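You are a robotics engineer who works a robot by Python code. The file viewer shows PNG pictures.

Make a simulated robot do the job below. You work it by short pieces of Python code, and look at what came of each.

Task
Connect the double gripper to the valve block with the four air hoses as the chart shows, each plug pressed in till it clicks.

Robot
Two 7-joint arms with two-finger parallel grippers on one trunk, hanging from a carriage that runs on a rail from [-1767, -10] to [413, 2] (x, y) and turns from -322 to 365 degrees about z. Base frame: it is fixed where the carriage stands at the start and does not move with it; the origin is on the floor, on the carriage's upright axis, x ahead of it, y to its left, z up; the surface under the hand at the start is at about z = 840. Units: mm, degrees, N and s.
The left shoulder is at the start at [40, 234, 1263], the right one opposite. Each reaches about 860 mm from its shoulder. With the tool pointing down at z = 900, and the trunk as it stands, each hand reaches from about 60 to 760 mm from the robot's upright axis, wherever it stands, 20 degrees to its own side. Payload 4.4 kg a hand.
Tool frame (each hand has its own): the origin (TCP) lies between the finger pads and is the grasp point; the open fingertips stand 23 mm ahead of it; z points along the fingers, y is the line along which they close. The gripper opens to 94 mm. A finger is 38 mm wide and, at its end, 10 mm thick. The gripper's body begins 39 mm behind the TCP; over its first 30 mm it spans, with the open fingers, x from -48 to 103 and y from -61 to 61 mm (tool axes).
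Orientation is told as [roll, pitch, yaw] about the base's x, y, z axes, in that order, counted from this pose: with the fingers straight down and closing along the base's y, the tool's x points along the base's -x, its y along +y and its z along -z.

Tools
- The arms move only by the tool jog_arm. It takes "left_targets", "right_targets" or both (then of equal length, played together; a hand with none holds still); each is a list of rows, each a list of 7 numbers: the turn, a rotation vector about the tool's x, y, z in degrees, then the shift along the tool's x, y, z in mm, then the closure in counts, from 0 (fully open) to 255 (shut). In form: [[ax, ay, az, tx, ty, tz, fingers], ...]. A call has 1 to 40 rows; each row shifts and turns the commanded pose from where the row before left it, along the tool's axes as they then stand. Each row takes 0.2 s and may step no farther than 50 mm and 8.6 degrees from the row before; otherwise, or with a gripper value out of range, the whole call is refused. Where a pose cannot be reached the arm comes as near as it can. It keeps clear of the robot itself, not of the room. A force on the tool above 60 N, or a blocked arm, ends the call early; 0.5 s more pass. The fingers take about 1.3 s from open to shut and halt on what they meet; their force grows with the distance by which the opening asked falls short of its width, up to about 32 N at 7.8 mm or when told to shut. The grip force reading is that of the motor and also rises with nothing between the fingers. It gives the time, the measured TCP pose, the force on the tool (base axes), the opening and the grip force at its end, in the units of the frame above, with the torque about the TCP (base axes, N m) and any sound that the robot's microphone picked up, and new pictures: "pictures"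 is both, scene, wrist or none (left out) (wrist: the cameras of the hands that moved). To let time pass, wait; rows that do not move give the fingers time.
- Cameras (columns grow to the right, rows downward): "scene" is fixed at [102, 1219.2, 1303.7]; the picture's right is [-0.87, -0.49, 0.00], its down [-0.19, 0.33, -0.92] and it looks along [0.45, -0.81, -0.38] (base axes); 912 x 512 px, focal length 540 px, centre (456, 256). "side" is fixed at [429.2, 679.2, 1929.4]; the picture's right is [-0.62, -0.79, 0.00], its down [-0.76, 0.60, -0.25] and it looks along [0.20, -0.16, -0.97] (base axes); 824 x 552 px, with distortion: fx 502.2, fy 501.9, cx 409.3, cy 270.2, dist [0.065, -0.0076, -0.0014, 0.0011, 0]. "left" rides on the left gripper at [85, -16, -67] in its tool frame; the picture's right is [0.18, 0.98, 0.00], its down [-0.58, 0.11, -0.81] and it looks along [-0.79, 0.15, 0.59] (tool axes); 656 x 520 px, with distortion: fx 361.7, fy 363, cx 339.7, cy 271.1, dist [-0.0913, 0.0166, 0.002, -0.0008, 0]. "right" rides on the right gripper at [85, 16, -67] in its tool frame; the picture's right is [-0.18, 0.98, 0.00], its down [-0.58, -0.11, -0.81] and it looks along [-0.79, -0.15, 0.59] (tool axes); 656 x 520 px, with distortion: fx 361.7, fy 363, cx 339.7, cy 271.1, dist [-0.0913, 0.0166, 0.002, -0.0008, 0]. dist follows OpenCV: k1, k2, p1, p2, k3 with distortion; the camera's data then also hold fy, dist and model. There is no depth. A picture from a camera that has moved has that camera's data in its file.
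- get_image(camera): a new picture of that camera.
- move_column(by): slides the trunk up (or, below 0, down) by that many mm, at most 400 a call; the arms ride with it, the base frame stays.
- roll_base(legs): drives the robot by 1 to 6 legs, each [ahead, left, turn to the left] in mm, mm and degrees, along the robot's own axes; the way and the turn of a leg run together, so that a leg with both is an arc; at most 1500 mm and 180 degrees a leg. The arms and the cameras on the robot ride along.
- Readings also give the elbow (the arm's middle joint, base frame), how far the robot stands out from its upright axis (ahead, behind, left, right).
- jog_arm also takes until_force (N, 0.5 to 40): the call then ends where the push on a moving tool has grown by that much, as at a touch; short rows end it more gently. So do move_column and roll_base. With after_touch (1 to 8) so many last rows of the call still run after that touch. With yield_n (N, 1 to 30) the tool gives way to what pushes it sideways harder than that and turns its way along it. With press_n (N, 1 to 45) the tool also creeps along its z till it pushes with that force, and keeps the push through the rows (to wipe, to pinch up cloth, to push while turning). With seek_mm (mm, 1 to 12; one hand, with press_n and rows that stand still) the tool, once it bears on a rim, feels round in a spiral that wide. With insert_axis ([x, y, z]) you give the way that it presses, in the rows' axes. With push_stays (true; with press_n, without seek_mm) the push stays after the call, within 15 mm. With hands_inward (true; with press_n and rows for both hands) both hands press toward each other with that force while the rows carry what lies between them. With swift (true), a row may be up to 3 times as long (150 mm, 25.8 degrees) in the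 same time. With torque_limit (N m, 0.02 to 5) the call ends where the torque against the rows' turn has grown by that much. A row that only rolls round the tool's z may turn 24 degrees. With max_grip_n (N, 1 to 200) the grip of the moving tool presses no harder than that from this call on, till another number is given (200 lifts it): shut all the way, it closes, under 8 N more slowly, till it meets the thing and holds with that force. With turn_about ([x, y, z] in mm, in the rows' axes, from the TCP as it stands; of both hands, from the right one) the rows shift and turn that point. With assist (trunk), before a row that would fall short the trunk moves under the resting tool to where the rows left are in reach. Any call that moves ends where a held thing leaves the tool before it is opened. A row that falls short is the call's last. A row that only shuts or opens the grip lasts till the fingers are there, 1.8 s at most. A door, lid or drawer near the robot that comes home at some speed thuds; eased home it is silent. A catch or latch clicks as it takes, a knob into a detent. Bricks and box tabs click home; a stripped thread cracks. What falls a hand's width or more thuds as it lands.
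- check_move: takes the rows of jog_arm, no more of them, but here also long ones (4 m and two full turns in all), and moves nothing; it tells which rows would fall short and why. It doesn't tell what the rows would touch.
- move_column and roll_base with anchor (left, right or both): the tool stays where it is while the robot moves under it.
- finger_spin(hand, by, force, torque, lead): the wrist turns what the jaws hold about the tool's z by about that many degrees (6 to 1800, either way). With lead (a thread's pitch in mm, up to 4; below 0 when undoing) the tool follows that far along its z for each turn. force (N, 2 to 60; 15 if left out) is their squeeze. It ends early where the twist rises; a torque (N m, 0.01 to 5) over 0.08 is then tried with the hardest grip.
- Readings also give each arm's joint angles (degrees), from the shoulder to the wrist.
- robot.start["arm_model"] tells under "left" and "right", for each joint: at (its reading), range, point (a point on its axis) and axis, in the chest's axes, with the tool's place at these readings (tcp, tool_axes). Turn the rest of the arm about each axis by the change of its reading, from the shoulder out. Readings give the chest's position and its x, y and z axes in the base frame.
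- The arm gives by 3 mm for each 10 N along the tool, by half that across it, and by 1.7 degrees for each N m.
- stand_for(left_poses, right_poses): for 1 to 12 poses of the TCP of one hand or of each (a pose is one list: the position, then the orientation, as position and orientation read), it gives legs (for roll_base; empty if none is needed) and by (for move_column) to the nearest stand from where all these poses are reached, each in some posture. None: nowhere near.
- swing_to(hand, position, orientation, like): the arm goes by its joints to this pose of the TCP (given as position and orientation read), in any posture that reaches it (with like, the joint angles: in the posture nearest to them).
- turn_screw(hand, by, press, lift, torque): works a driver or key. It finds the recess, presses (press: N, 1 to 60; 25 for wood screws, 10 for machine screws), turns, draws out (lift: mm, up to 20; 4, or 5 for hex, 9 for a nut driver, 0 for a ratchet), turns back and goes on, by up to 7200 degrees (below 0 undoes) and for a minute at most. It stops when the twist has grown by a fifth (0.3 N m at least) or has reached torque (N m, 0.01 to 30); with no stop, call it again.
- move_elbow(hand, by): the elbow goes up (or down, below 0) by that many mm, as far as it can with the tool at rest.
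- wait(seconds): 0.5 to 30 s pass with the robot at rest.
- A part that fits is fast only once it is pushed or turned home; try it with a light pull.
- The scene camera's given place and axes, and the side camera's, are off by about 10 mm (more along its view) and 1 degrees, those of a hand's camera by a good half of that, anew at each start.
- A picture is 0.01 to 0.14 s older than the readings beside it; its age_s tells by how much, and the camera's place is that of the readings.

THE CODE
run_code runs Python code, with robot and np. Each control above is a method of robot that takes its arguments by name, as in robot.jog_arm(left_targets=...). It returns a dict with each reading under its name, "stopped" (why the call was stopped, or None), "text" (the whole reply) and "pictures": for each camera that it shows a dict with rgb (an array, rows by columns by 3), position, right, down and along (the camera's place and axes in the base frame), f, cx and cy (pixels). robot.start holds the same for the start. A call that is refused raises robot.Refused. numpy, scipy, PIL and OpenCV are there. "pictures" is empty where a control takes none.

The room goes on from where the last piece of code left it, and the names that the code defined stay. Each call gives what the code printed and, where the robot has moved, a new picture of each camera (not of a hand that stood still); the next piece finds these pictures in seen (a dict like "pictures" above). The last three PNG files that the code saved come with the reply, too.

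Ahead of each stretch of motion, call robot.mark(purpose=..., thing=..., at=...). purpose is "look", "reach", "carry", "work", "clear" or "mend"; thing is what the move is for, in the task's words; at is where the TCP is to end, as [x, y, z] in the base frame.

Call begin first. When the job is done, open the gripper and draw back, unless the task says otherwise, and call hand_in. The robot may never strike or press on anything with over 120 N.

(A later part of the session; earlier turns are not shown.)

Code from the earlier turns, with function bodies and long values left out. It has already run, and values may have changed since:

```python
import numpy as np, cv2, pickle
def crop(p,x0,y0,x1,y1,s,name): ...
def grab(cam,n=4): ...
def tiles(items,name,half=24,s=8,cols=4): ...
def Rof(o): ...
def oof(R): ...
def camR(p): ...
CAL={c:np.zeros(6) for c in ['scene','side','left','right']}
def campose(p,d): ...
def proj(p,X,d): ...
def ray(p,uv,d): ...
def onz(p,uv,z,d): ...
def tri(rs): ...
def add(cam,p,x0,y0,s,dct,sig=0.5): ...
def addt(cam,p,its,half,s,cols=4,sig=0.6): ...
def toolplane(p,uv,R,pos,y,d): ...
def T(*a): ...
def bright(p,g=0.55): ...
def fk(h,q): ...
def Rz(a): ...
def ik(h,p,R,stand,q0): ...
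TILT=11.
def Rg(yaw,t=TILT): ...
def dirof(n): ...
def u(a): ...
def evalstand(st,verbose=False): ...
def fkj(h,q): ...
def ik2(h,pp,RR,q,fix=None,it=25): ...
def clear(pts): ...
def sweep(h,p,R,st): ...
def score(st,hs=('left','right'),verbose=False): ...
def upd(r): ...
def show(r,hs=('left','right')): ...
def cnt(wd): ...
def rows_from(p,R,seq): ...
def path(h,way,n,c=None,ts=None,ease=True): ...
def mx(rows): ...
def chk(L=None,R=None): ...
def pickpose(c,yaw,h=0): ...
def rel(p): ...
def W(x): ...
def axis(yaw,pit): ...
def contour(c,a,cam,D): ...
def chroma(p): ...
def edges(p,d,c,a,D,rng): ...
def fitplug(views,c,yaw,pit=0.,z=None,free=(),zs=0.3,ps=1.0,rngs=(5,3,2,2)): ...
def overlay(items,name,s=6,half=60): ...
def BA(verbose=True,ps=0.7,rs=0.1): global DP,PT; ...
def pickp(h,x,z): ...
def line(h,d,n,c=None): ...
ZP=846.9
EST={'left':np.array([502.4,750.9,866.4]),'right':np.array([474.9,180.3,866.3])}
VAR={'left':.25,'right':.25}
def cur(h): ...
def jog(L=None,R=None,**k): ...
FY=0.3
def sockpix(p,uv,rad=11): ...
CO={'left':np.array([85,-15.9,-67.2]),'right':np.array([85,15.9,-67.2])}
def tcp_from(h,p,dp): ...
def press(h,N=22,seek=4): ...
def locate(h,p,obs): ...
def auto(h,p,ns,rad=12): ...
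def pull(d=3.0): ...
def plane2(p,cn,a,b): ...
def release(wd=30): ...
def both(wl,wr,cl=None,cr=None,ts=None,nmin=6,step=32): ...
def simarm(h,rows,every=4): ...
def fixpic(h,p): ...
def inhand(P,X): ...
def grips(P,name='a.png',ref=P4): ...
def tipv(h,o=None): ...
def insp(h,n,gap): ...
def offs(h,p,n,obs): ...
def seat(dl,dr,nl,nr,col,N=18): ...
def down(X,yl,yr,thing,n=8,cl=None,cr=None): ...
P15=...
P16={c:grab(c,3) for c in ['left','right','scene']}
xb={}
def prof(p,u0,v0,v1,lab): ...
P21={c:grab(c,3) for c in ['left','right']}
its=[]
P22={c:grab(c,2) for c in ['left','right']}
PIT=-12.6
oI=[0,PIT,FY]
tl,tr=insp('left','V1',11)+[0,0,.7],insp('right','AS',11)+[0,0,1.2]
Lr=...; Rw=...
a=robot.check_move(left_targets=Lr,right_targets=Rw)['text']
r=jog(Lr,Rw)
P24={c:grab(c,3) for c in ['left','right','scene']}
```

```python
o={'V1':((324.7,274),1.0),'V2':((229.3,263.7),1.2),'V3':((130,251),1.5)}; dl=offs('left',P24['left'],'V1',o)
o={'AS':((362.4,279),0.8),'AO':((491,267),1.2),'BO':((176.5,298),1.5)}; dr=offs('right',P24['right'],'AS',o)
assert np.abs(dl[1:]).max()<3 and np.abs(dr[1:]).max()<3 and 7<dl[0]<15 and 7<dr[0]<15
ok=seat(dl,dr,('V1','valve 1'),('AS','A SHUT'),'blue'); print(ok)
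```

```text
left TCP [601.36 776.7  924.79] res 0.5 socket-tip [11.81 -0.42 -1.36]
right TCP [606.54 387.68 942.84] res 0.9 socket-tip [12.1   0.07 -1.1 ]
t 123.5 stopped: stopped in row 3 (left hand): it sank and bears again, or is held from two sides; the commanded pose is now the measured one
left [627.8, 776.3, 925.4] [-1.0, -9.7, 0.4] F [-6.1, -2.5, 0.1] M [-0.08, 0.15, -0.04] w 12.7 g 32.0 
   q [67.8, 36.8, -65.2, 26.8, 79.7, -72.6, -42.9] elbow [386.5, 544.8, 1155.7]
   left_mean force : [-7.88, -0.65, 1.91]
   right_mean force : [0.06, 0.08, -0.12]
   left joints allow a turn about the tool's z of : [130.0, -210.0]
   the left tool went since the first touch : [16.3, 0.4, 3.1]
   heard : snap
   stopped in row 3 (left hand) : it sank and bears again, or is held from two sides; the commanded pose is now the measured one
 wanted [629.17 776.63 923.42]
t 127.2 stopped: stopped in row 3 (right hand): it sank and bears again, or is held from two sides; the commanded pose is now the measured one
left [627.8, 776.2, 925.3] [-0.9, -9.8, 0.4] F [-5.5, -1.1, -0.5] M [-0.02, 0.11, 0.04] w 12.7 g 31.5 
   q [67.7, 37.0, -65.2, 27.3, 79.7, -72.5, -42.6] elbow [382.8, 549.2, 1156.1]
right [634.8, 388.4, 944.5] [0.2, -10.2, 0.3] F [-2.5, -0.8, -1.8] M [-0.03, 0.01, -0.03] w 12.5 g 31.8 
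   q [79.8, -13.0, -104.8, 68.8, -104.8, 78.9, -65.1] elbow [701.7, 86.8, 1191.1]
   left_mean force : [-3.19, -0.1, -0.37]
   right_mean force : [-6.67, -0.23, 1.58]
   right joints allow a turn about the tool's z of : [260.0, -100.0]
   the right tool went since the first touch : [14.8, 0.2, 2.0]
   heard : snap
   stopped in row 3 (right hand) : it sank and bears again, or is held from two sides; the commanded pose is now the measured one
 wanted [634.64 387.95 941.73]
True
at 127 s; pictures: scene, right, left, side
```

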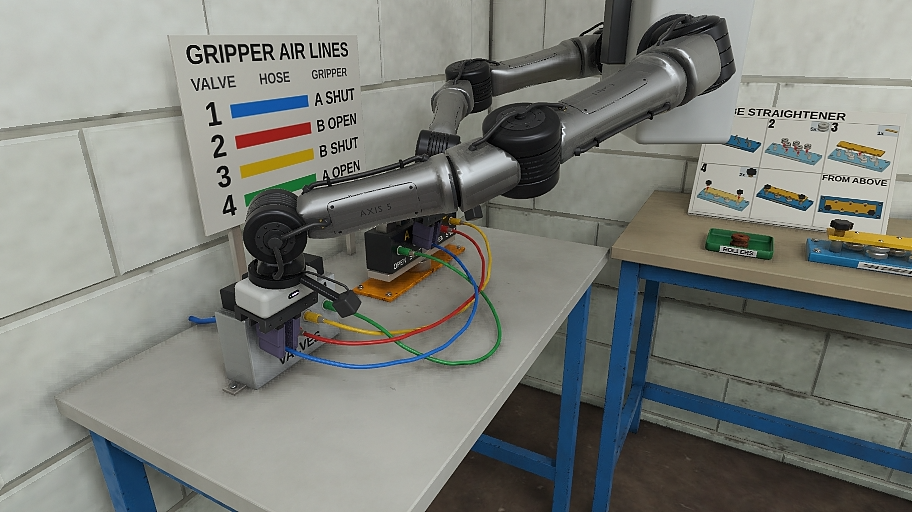

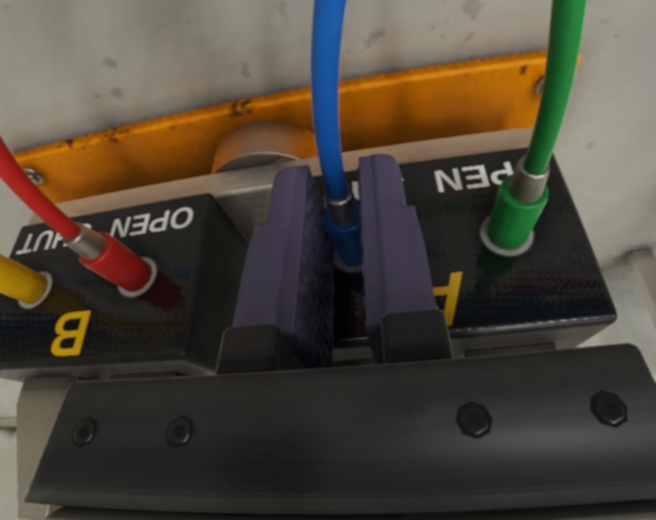

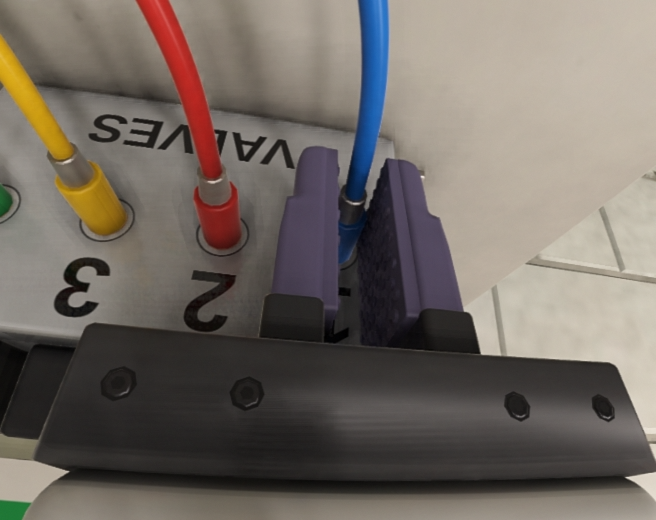

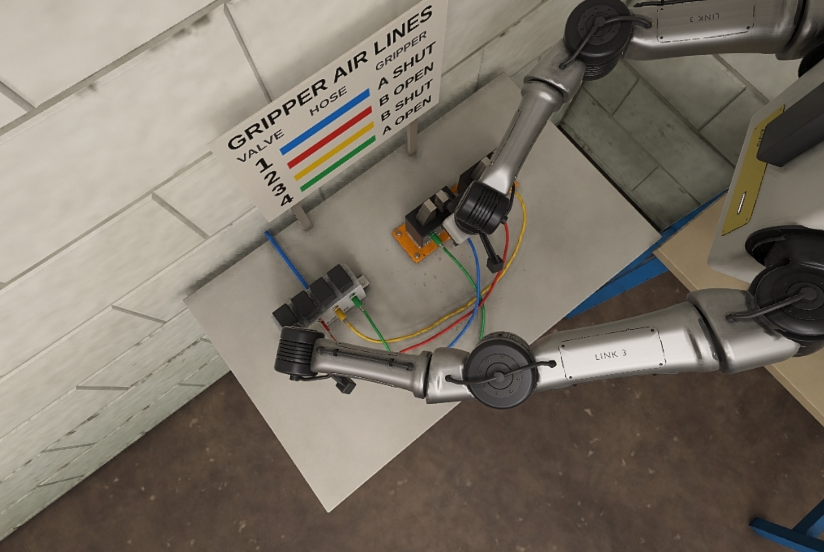

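```python
robot.mark(purpose='work',thing='blue plugs: light pull',at=[float(x) for x in EST['left']-[6,0,0]])
r=pull(6.5)
held=r['left_mean force'][0]>2.5 and r['right_mean force'][0]>2.5; print(held)
if held:
    robot.mark(purpose='clear',thing='blue plugs',at=[610.,777.,968.])
    r=release(28); print(r['left_width'],r['right_width'],r['left_position'],r['right_position'],r.get('heard'))
    for h in EST: EST[h]=np.array(r[h+'_position'])-[3,0,-1]; VAR[h]=4
    P25={c:grab(c,4) for c in ['left','right']}
    crop(bright(P25['left'],.7),0,140,400,290,4,'a.png'); crop(bright(P25['right'],.6),0,160,570,320,3,'b.png')
```

```text
t 128.2 stopped: None
left [627.6, 775.9, 925.3] [-0.6, -10.0, 0.5] F [5.6, 3.6, -5.1] M [0.08, 0.18, 0.12] w 12.7 g 31.6 
   q [66.9, 38.3, -65.1, 29.8, 79.6, -72.2, -41.3] elbow [373.8, 551.8, 1153.4]
right [634.7, 388.6, 944.3] [0.0, -10.6, 0.0] F [2.9, -2.2, -0.4] M [-0.03, 0.0, -0.06] w 12.5 g 31.4 
   q [79.7, -13.4, -104.9, 68.8, -105.0, 79.1, -64.4] elbow [698.4, 88.6, 1189.6]
   left_mean force : [4.85, 3.58, -5.06]
   right_mean force : [2.58, -1.41, -0.93]
   left joints allow a turn about the tool's z of : [130.0, -210.0]
   right joints allow a turn about the tool's z of : [260.0, -110.0]
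True
27.6 28.5 [627.3, 777.2, 924.0] [631.0, 389.5, 945.3] None
at 130 s; pictures: scene, right, left, side, a.png, b.png
```

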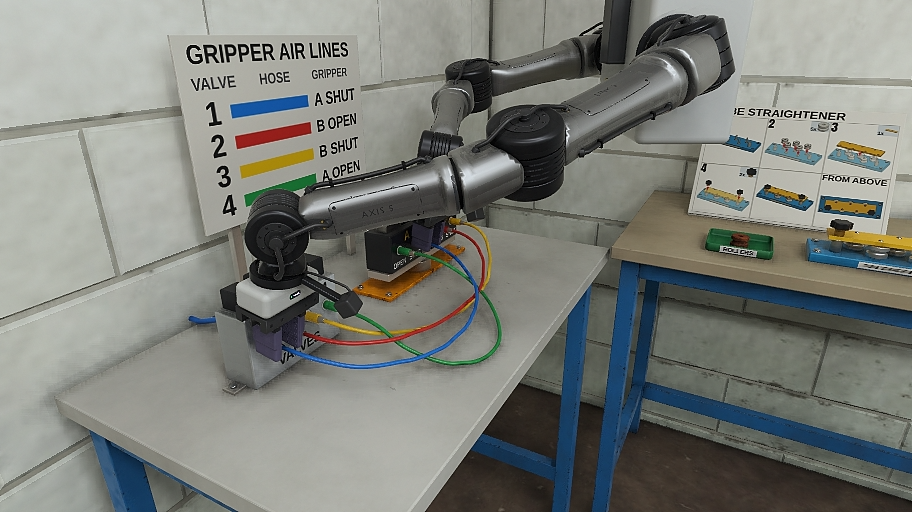

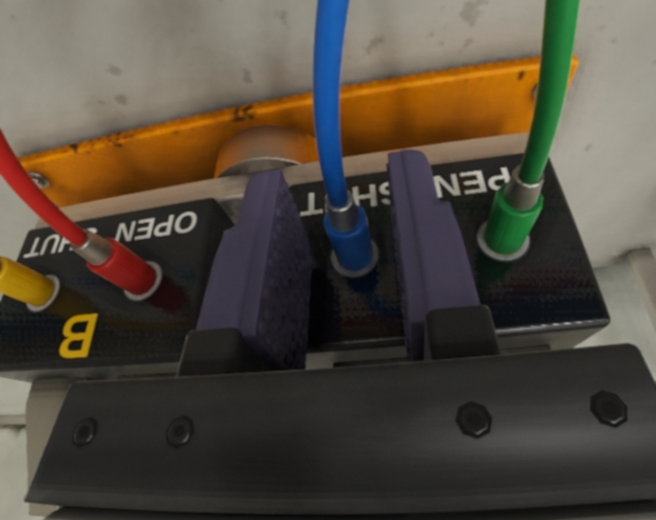

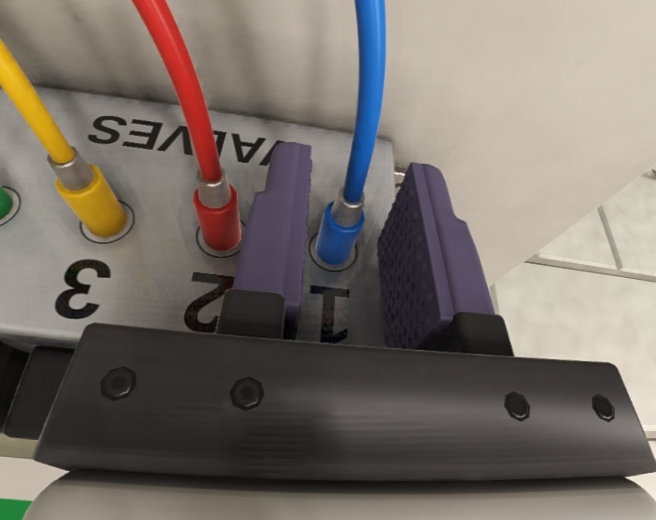

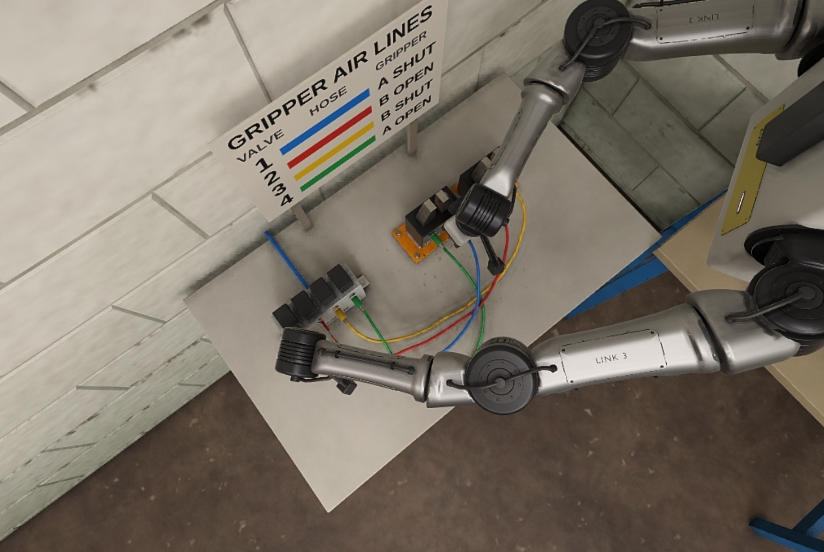

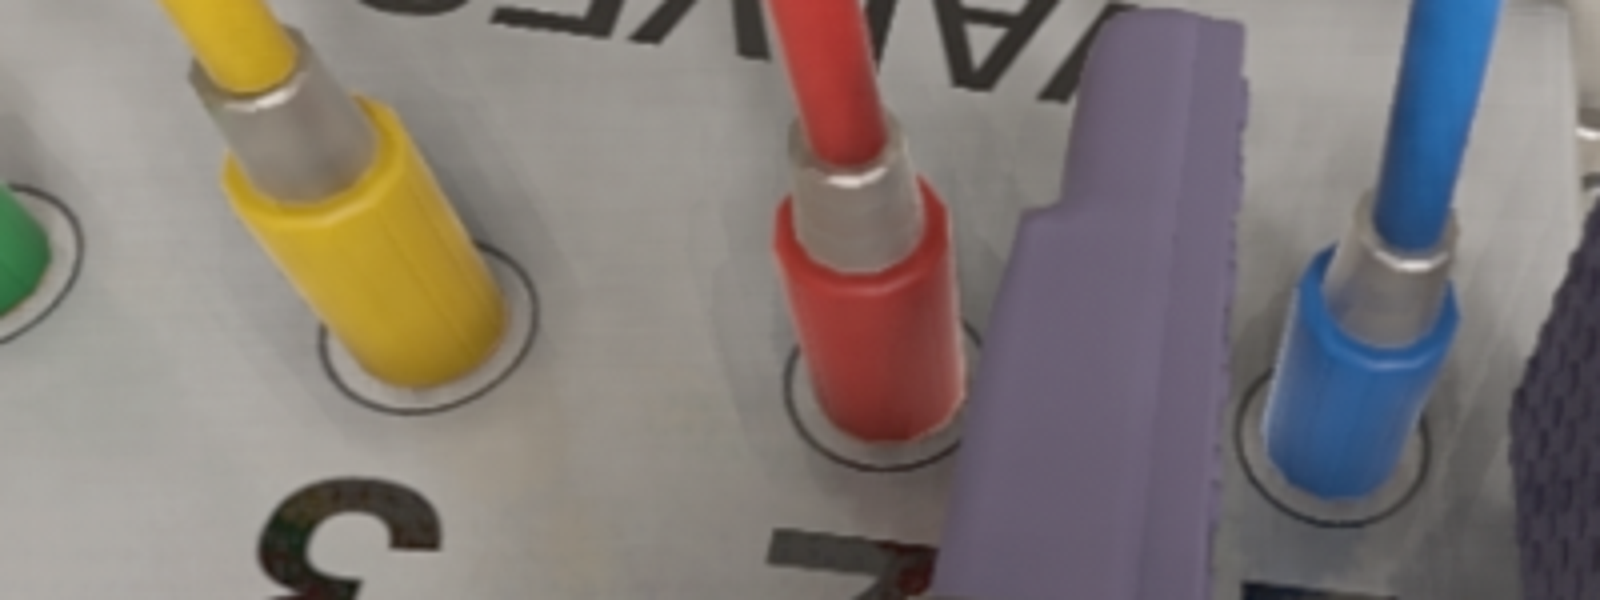

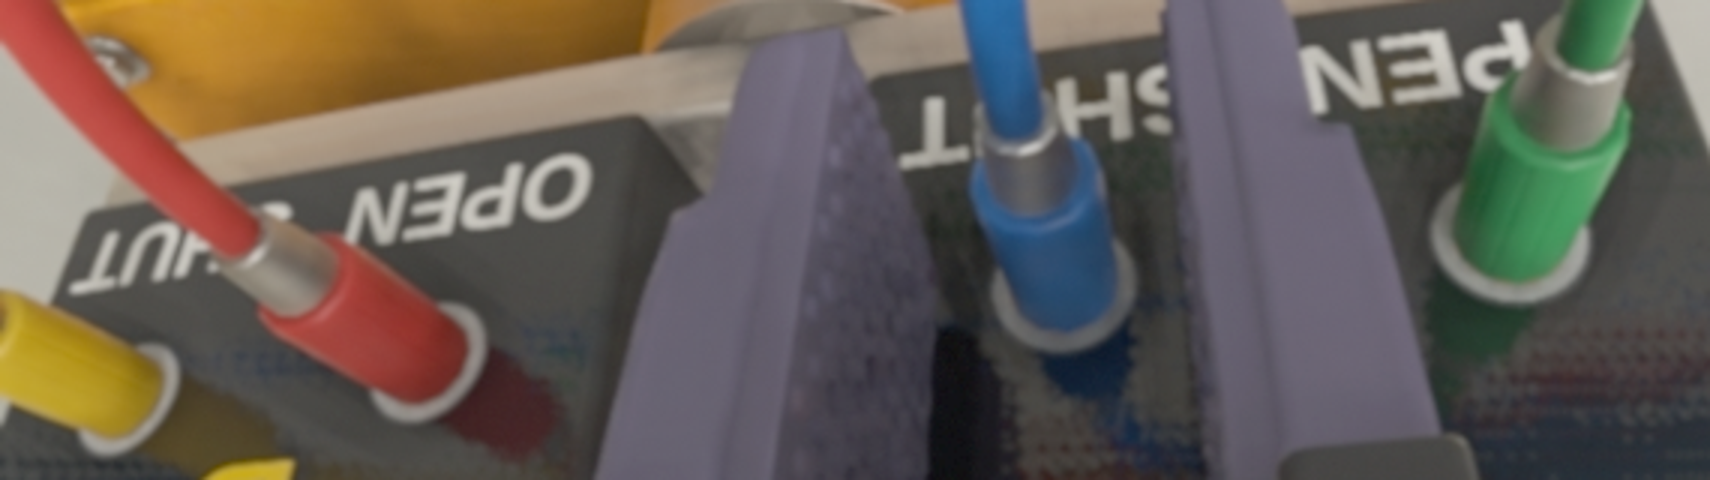

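```python
Lr,Rw=both([([608,774,970],[0,-11,0.3]),([490,720,1090],[0,-5,0.3])],[([613,387,988],[0,-11,0.3]),([545,290,1100],[0,-5,0.3])],ts=[0,.35,1],nmin=12)
for rows in(Lr,Rw):
    for i,row in enumerate(rows):
        if i>=6: row[6]=0.
simarm('right',Rw,4)
a=robot.check_move(left_targets=Lr,right_targets=Rw)['text']; print(a); assert 'every row' in a
robot.mark(purpose='clear',thing='connected hoses',at=[490.,720.,1090.])
r=jog(Lr,Rw); show(r)
crop(grab('scene',4),160,20,530,410,3,'a.png')
```

```text
3 [  83.  -13. -103.   73. -103.   82.  -61.] elbow [ 703.   91. 1213.] clear 95
7 [ 88.  -9. -98.  88. -99.  88. -53.] elbow [ 725.   74. 1248.] clear 140
11 [ 91.  -4. -92. 104. -92.  92. -43.] elbow [ 749.   46. 1273.] clear 116
every row is in reach
t 132.9 stopped: None
left [491.1, 720.6, 1091.2] [-0.3, -4.8, 0.3] F [0.8, 0.4, 1.3] M [-0.01, 0.03, -0.01] w 94.2 g 0.1 
   q [69.2, 71.4, -63.4, 85.6, 84.5, -91.6, -16.5] elbow [174.9, 596.4, 1224.2]
right [549.1, 288.7, 1098.9] [0.5, -5.1, 0.6] F [-0.5, 0.3, -0.2] M [0.04, 0.02, -0.01] w 93.3 g 0.0 
   q [92.1, -2.9, -91.8, 104.9, -92.3, 90.9, -43.7] elbow [751.8, 42.0, 1273.4]
   left joints allow a turn about the tool's z of : [150.0, -190.0]
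   right joints allow a turn about the tool's z of : [220.0, -120.0]
at 133 s; pictures: scene, right, left, side, a.png
```

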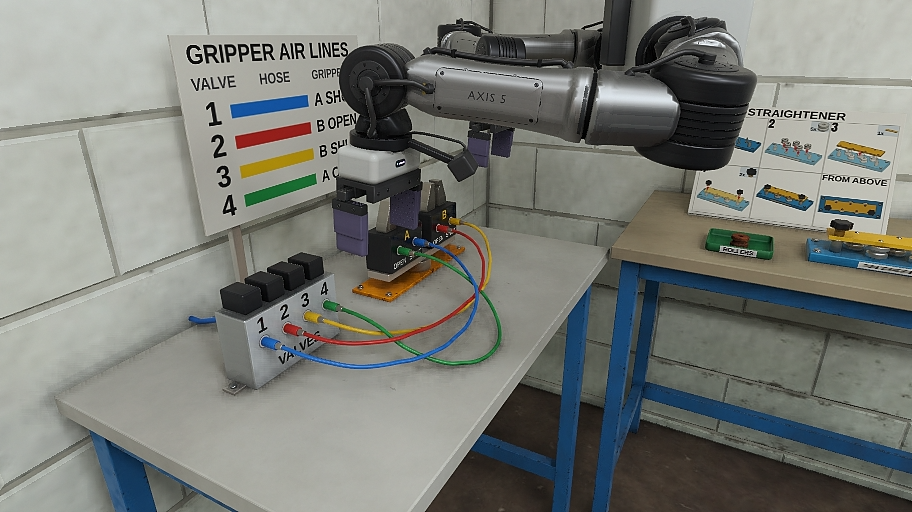

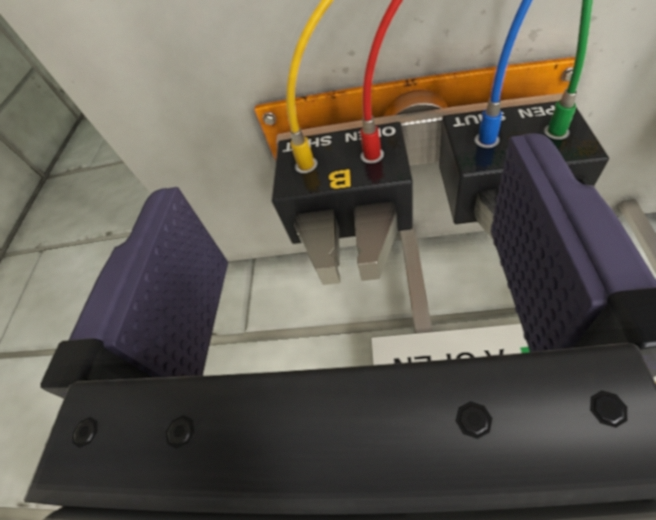

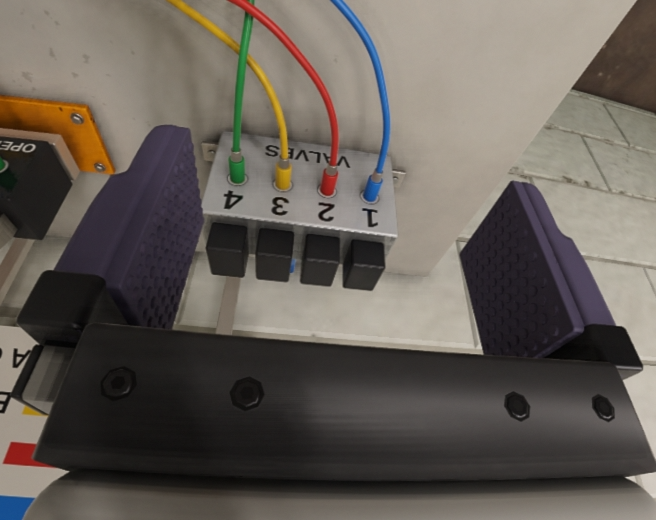

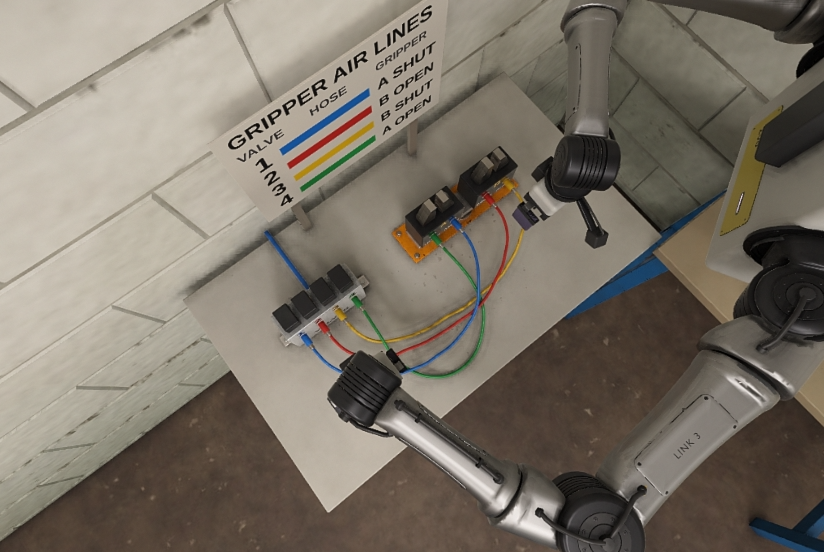

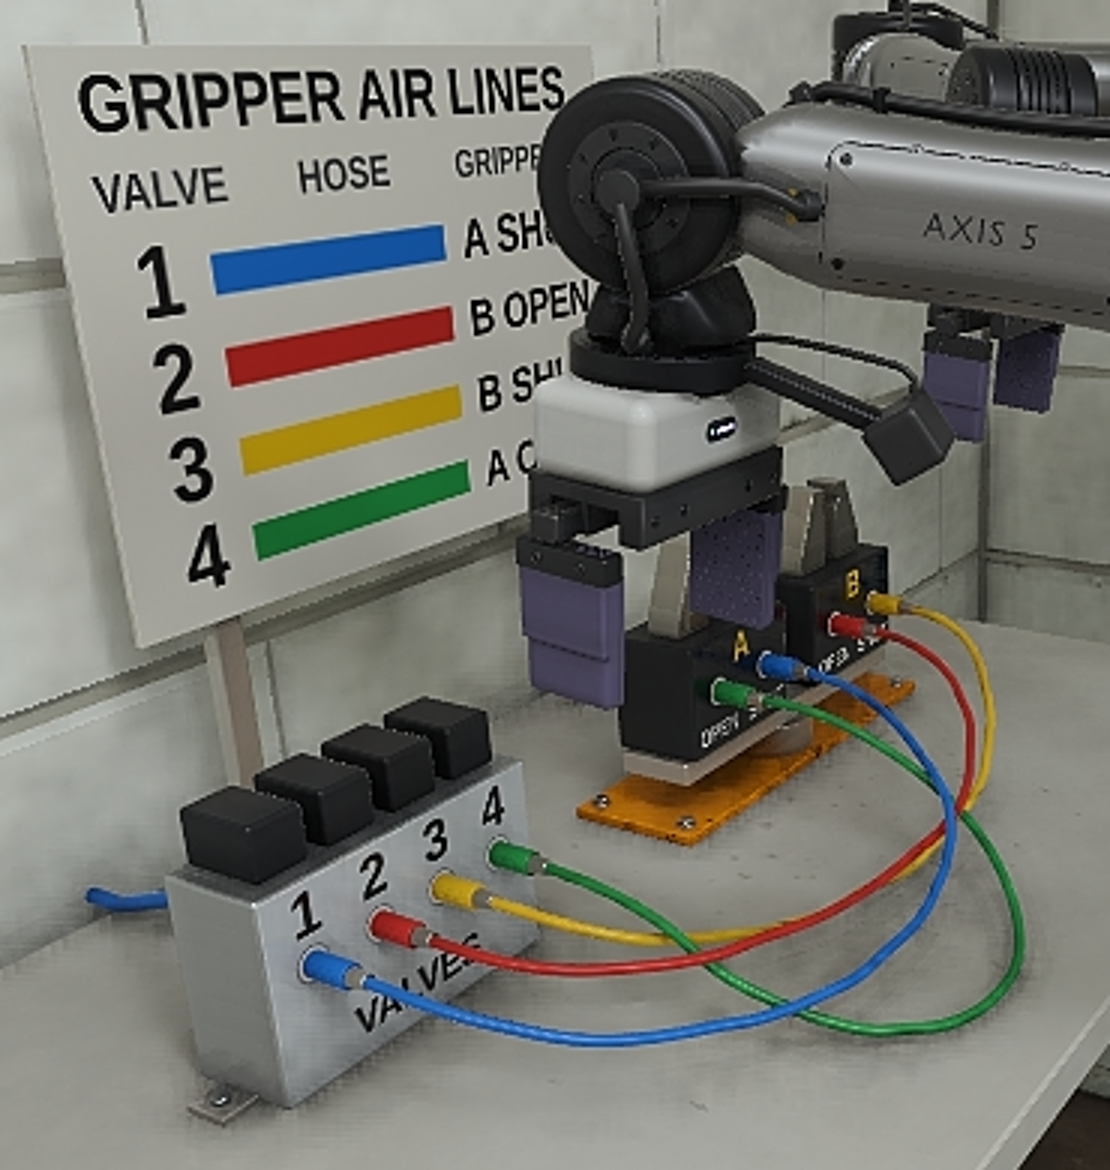

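Request:
hand_in()

```text
Handed in.
```

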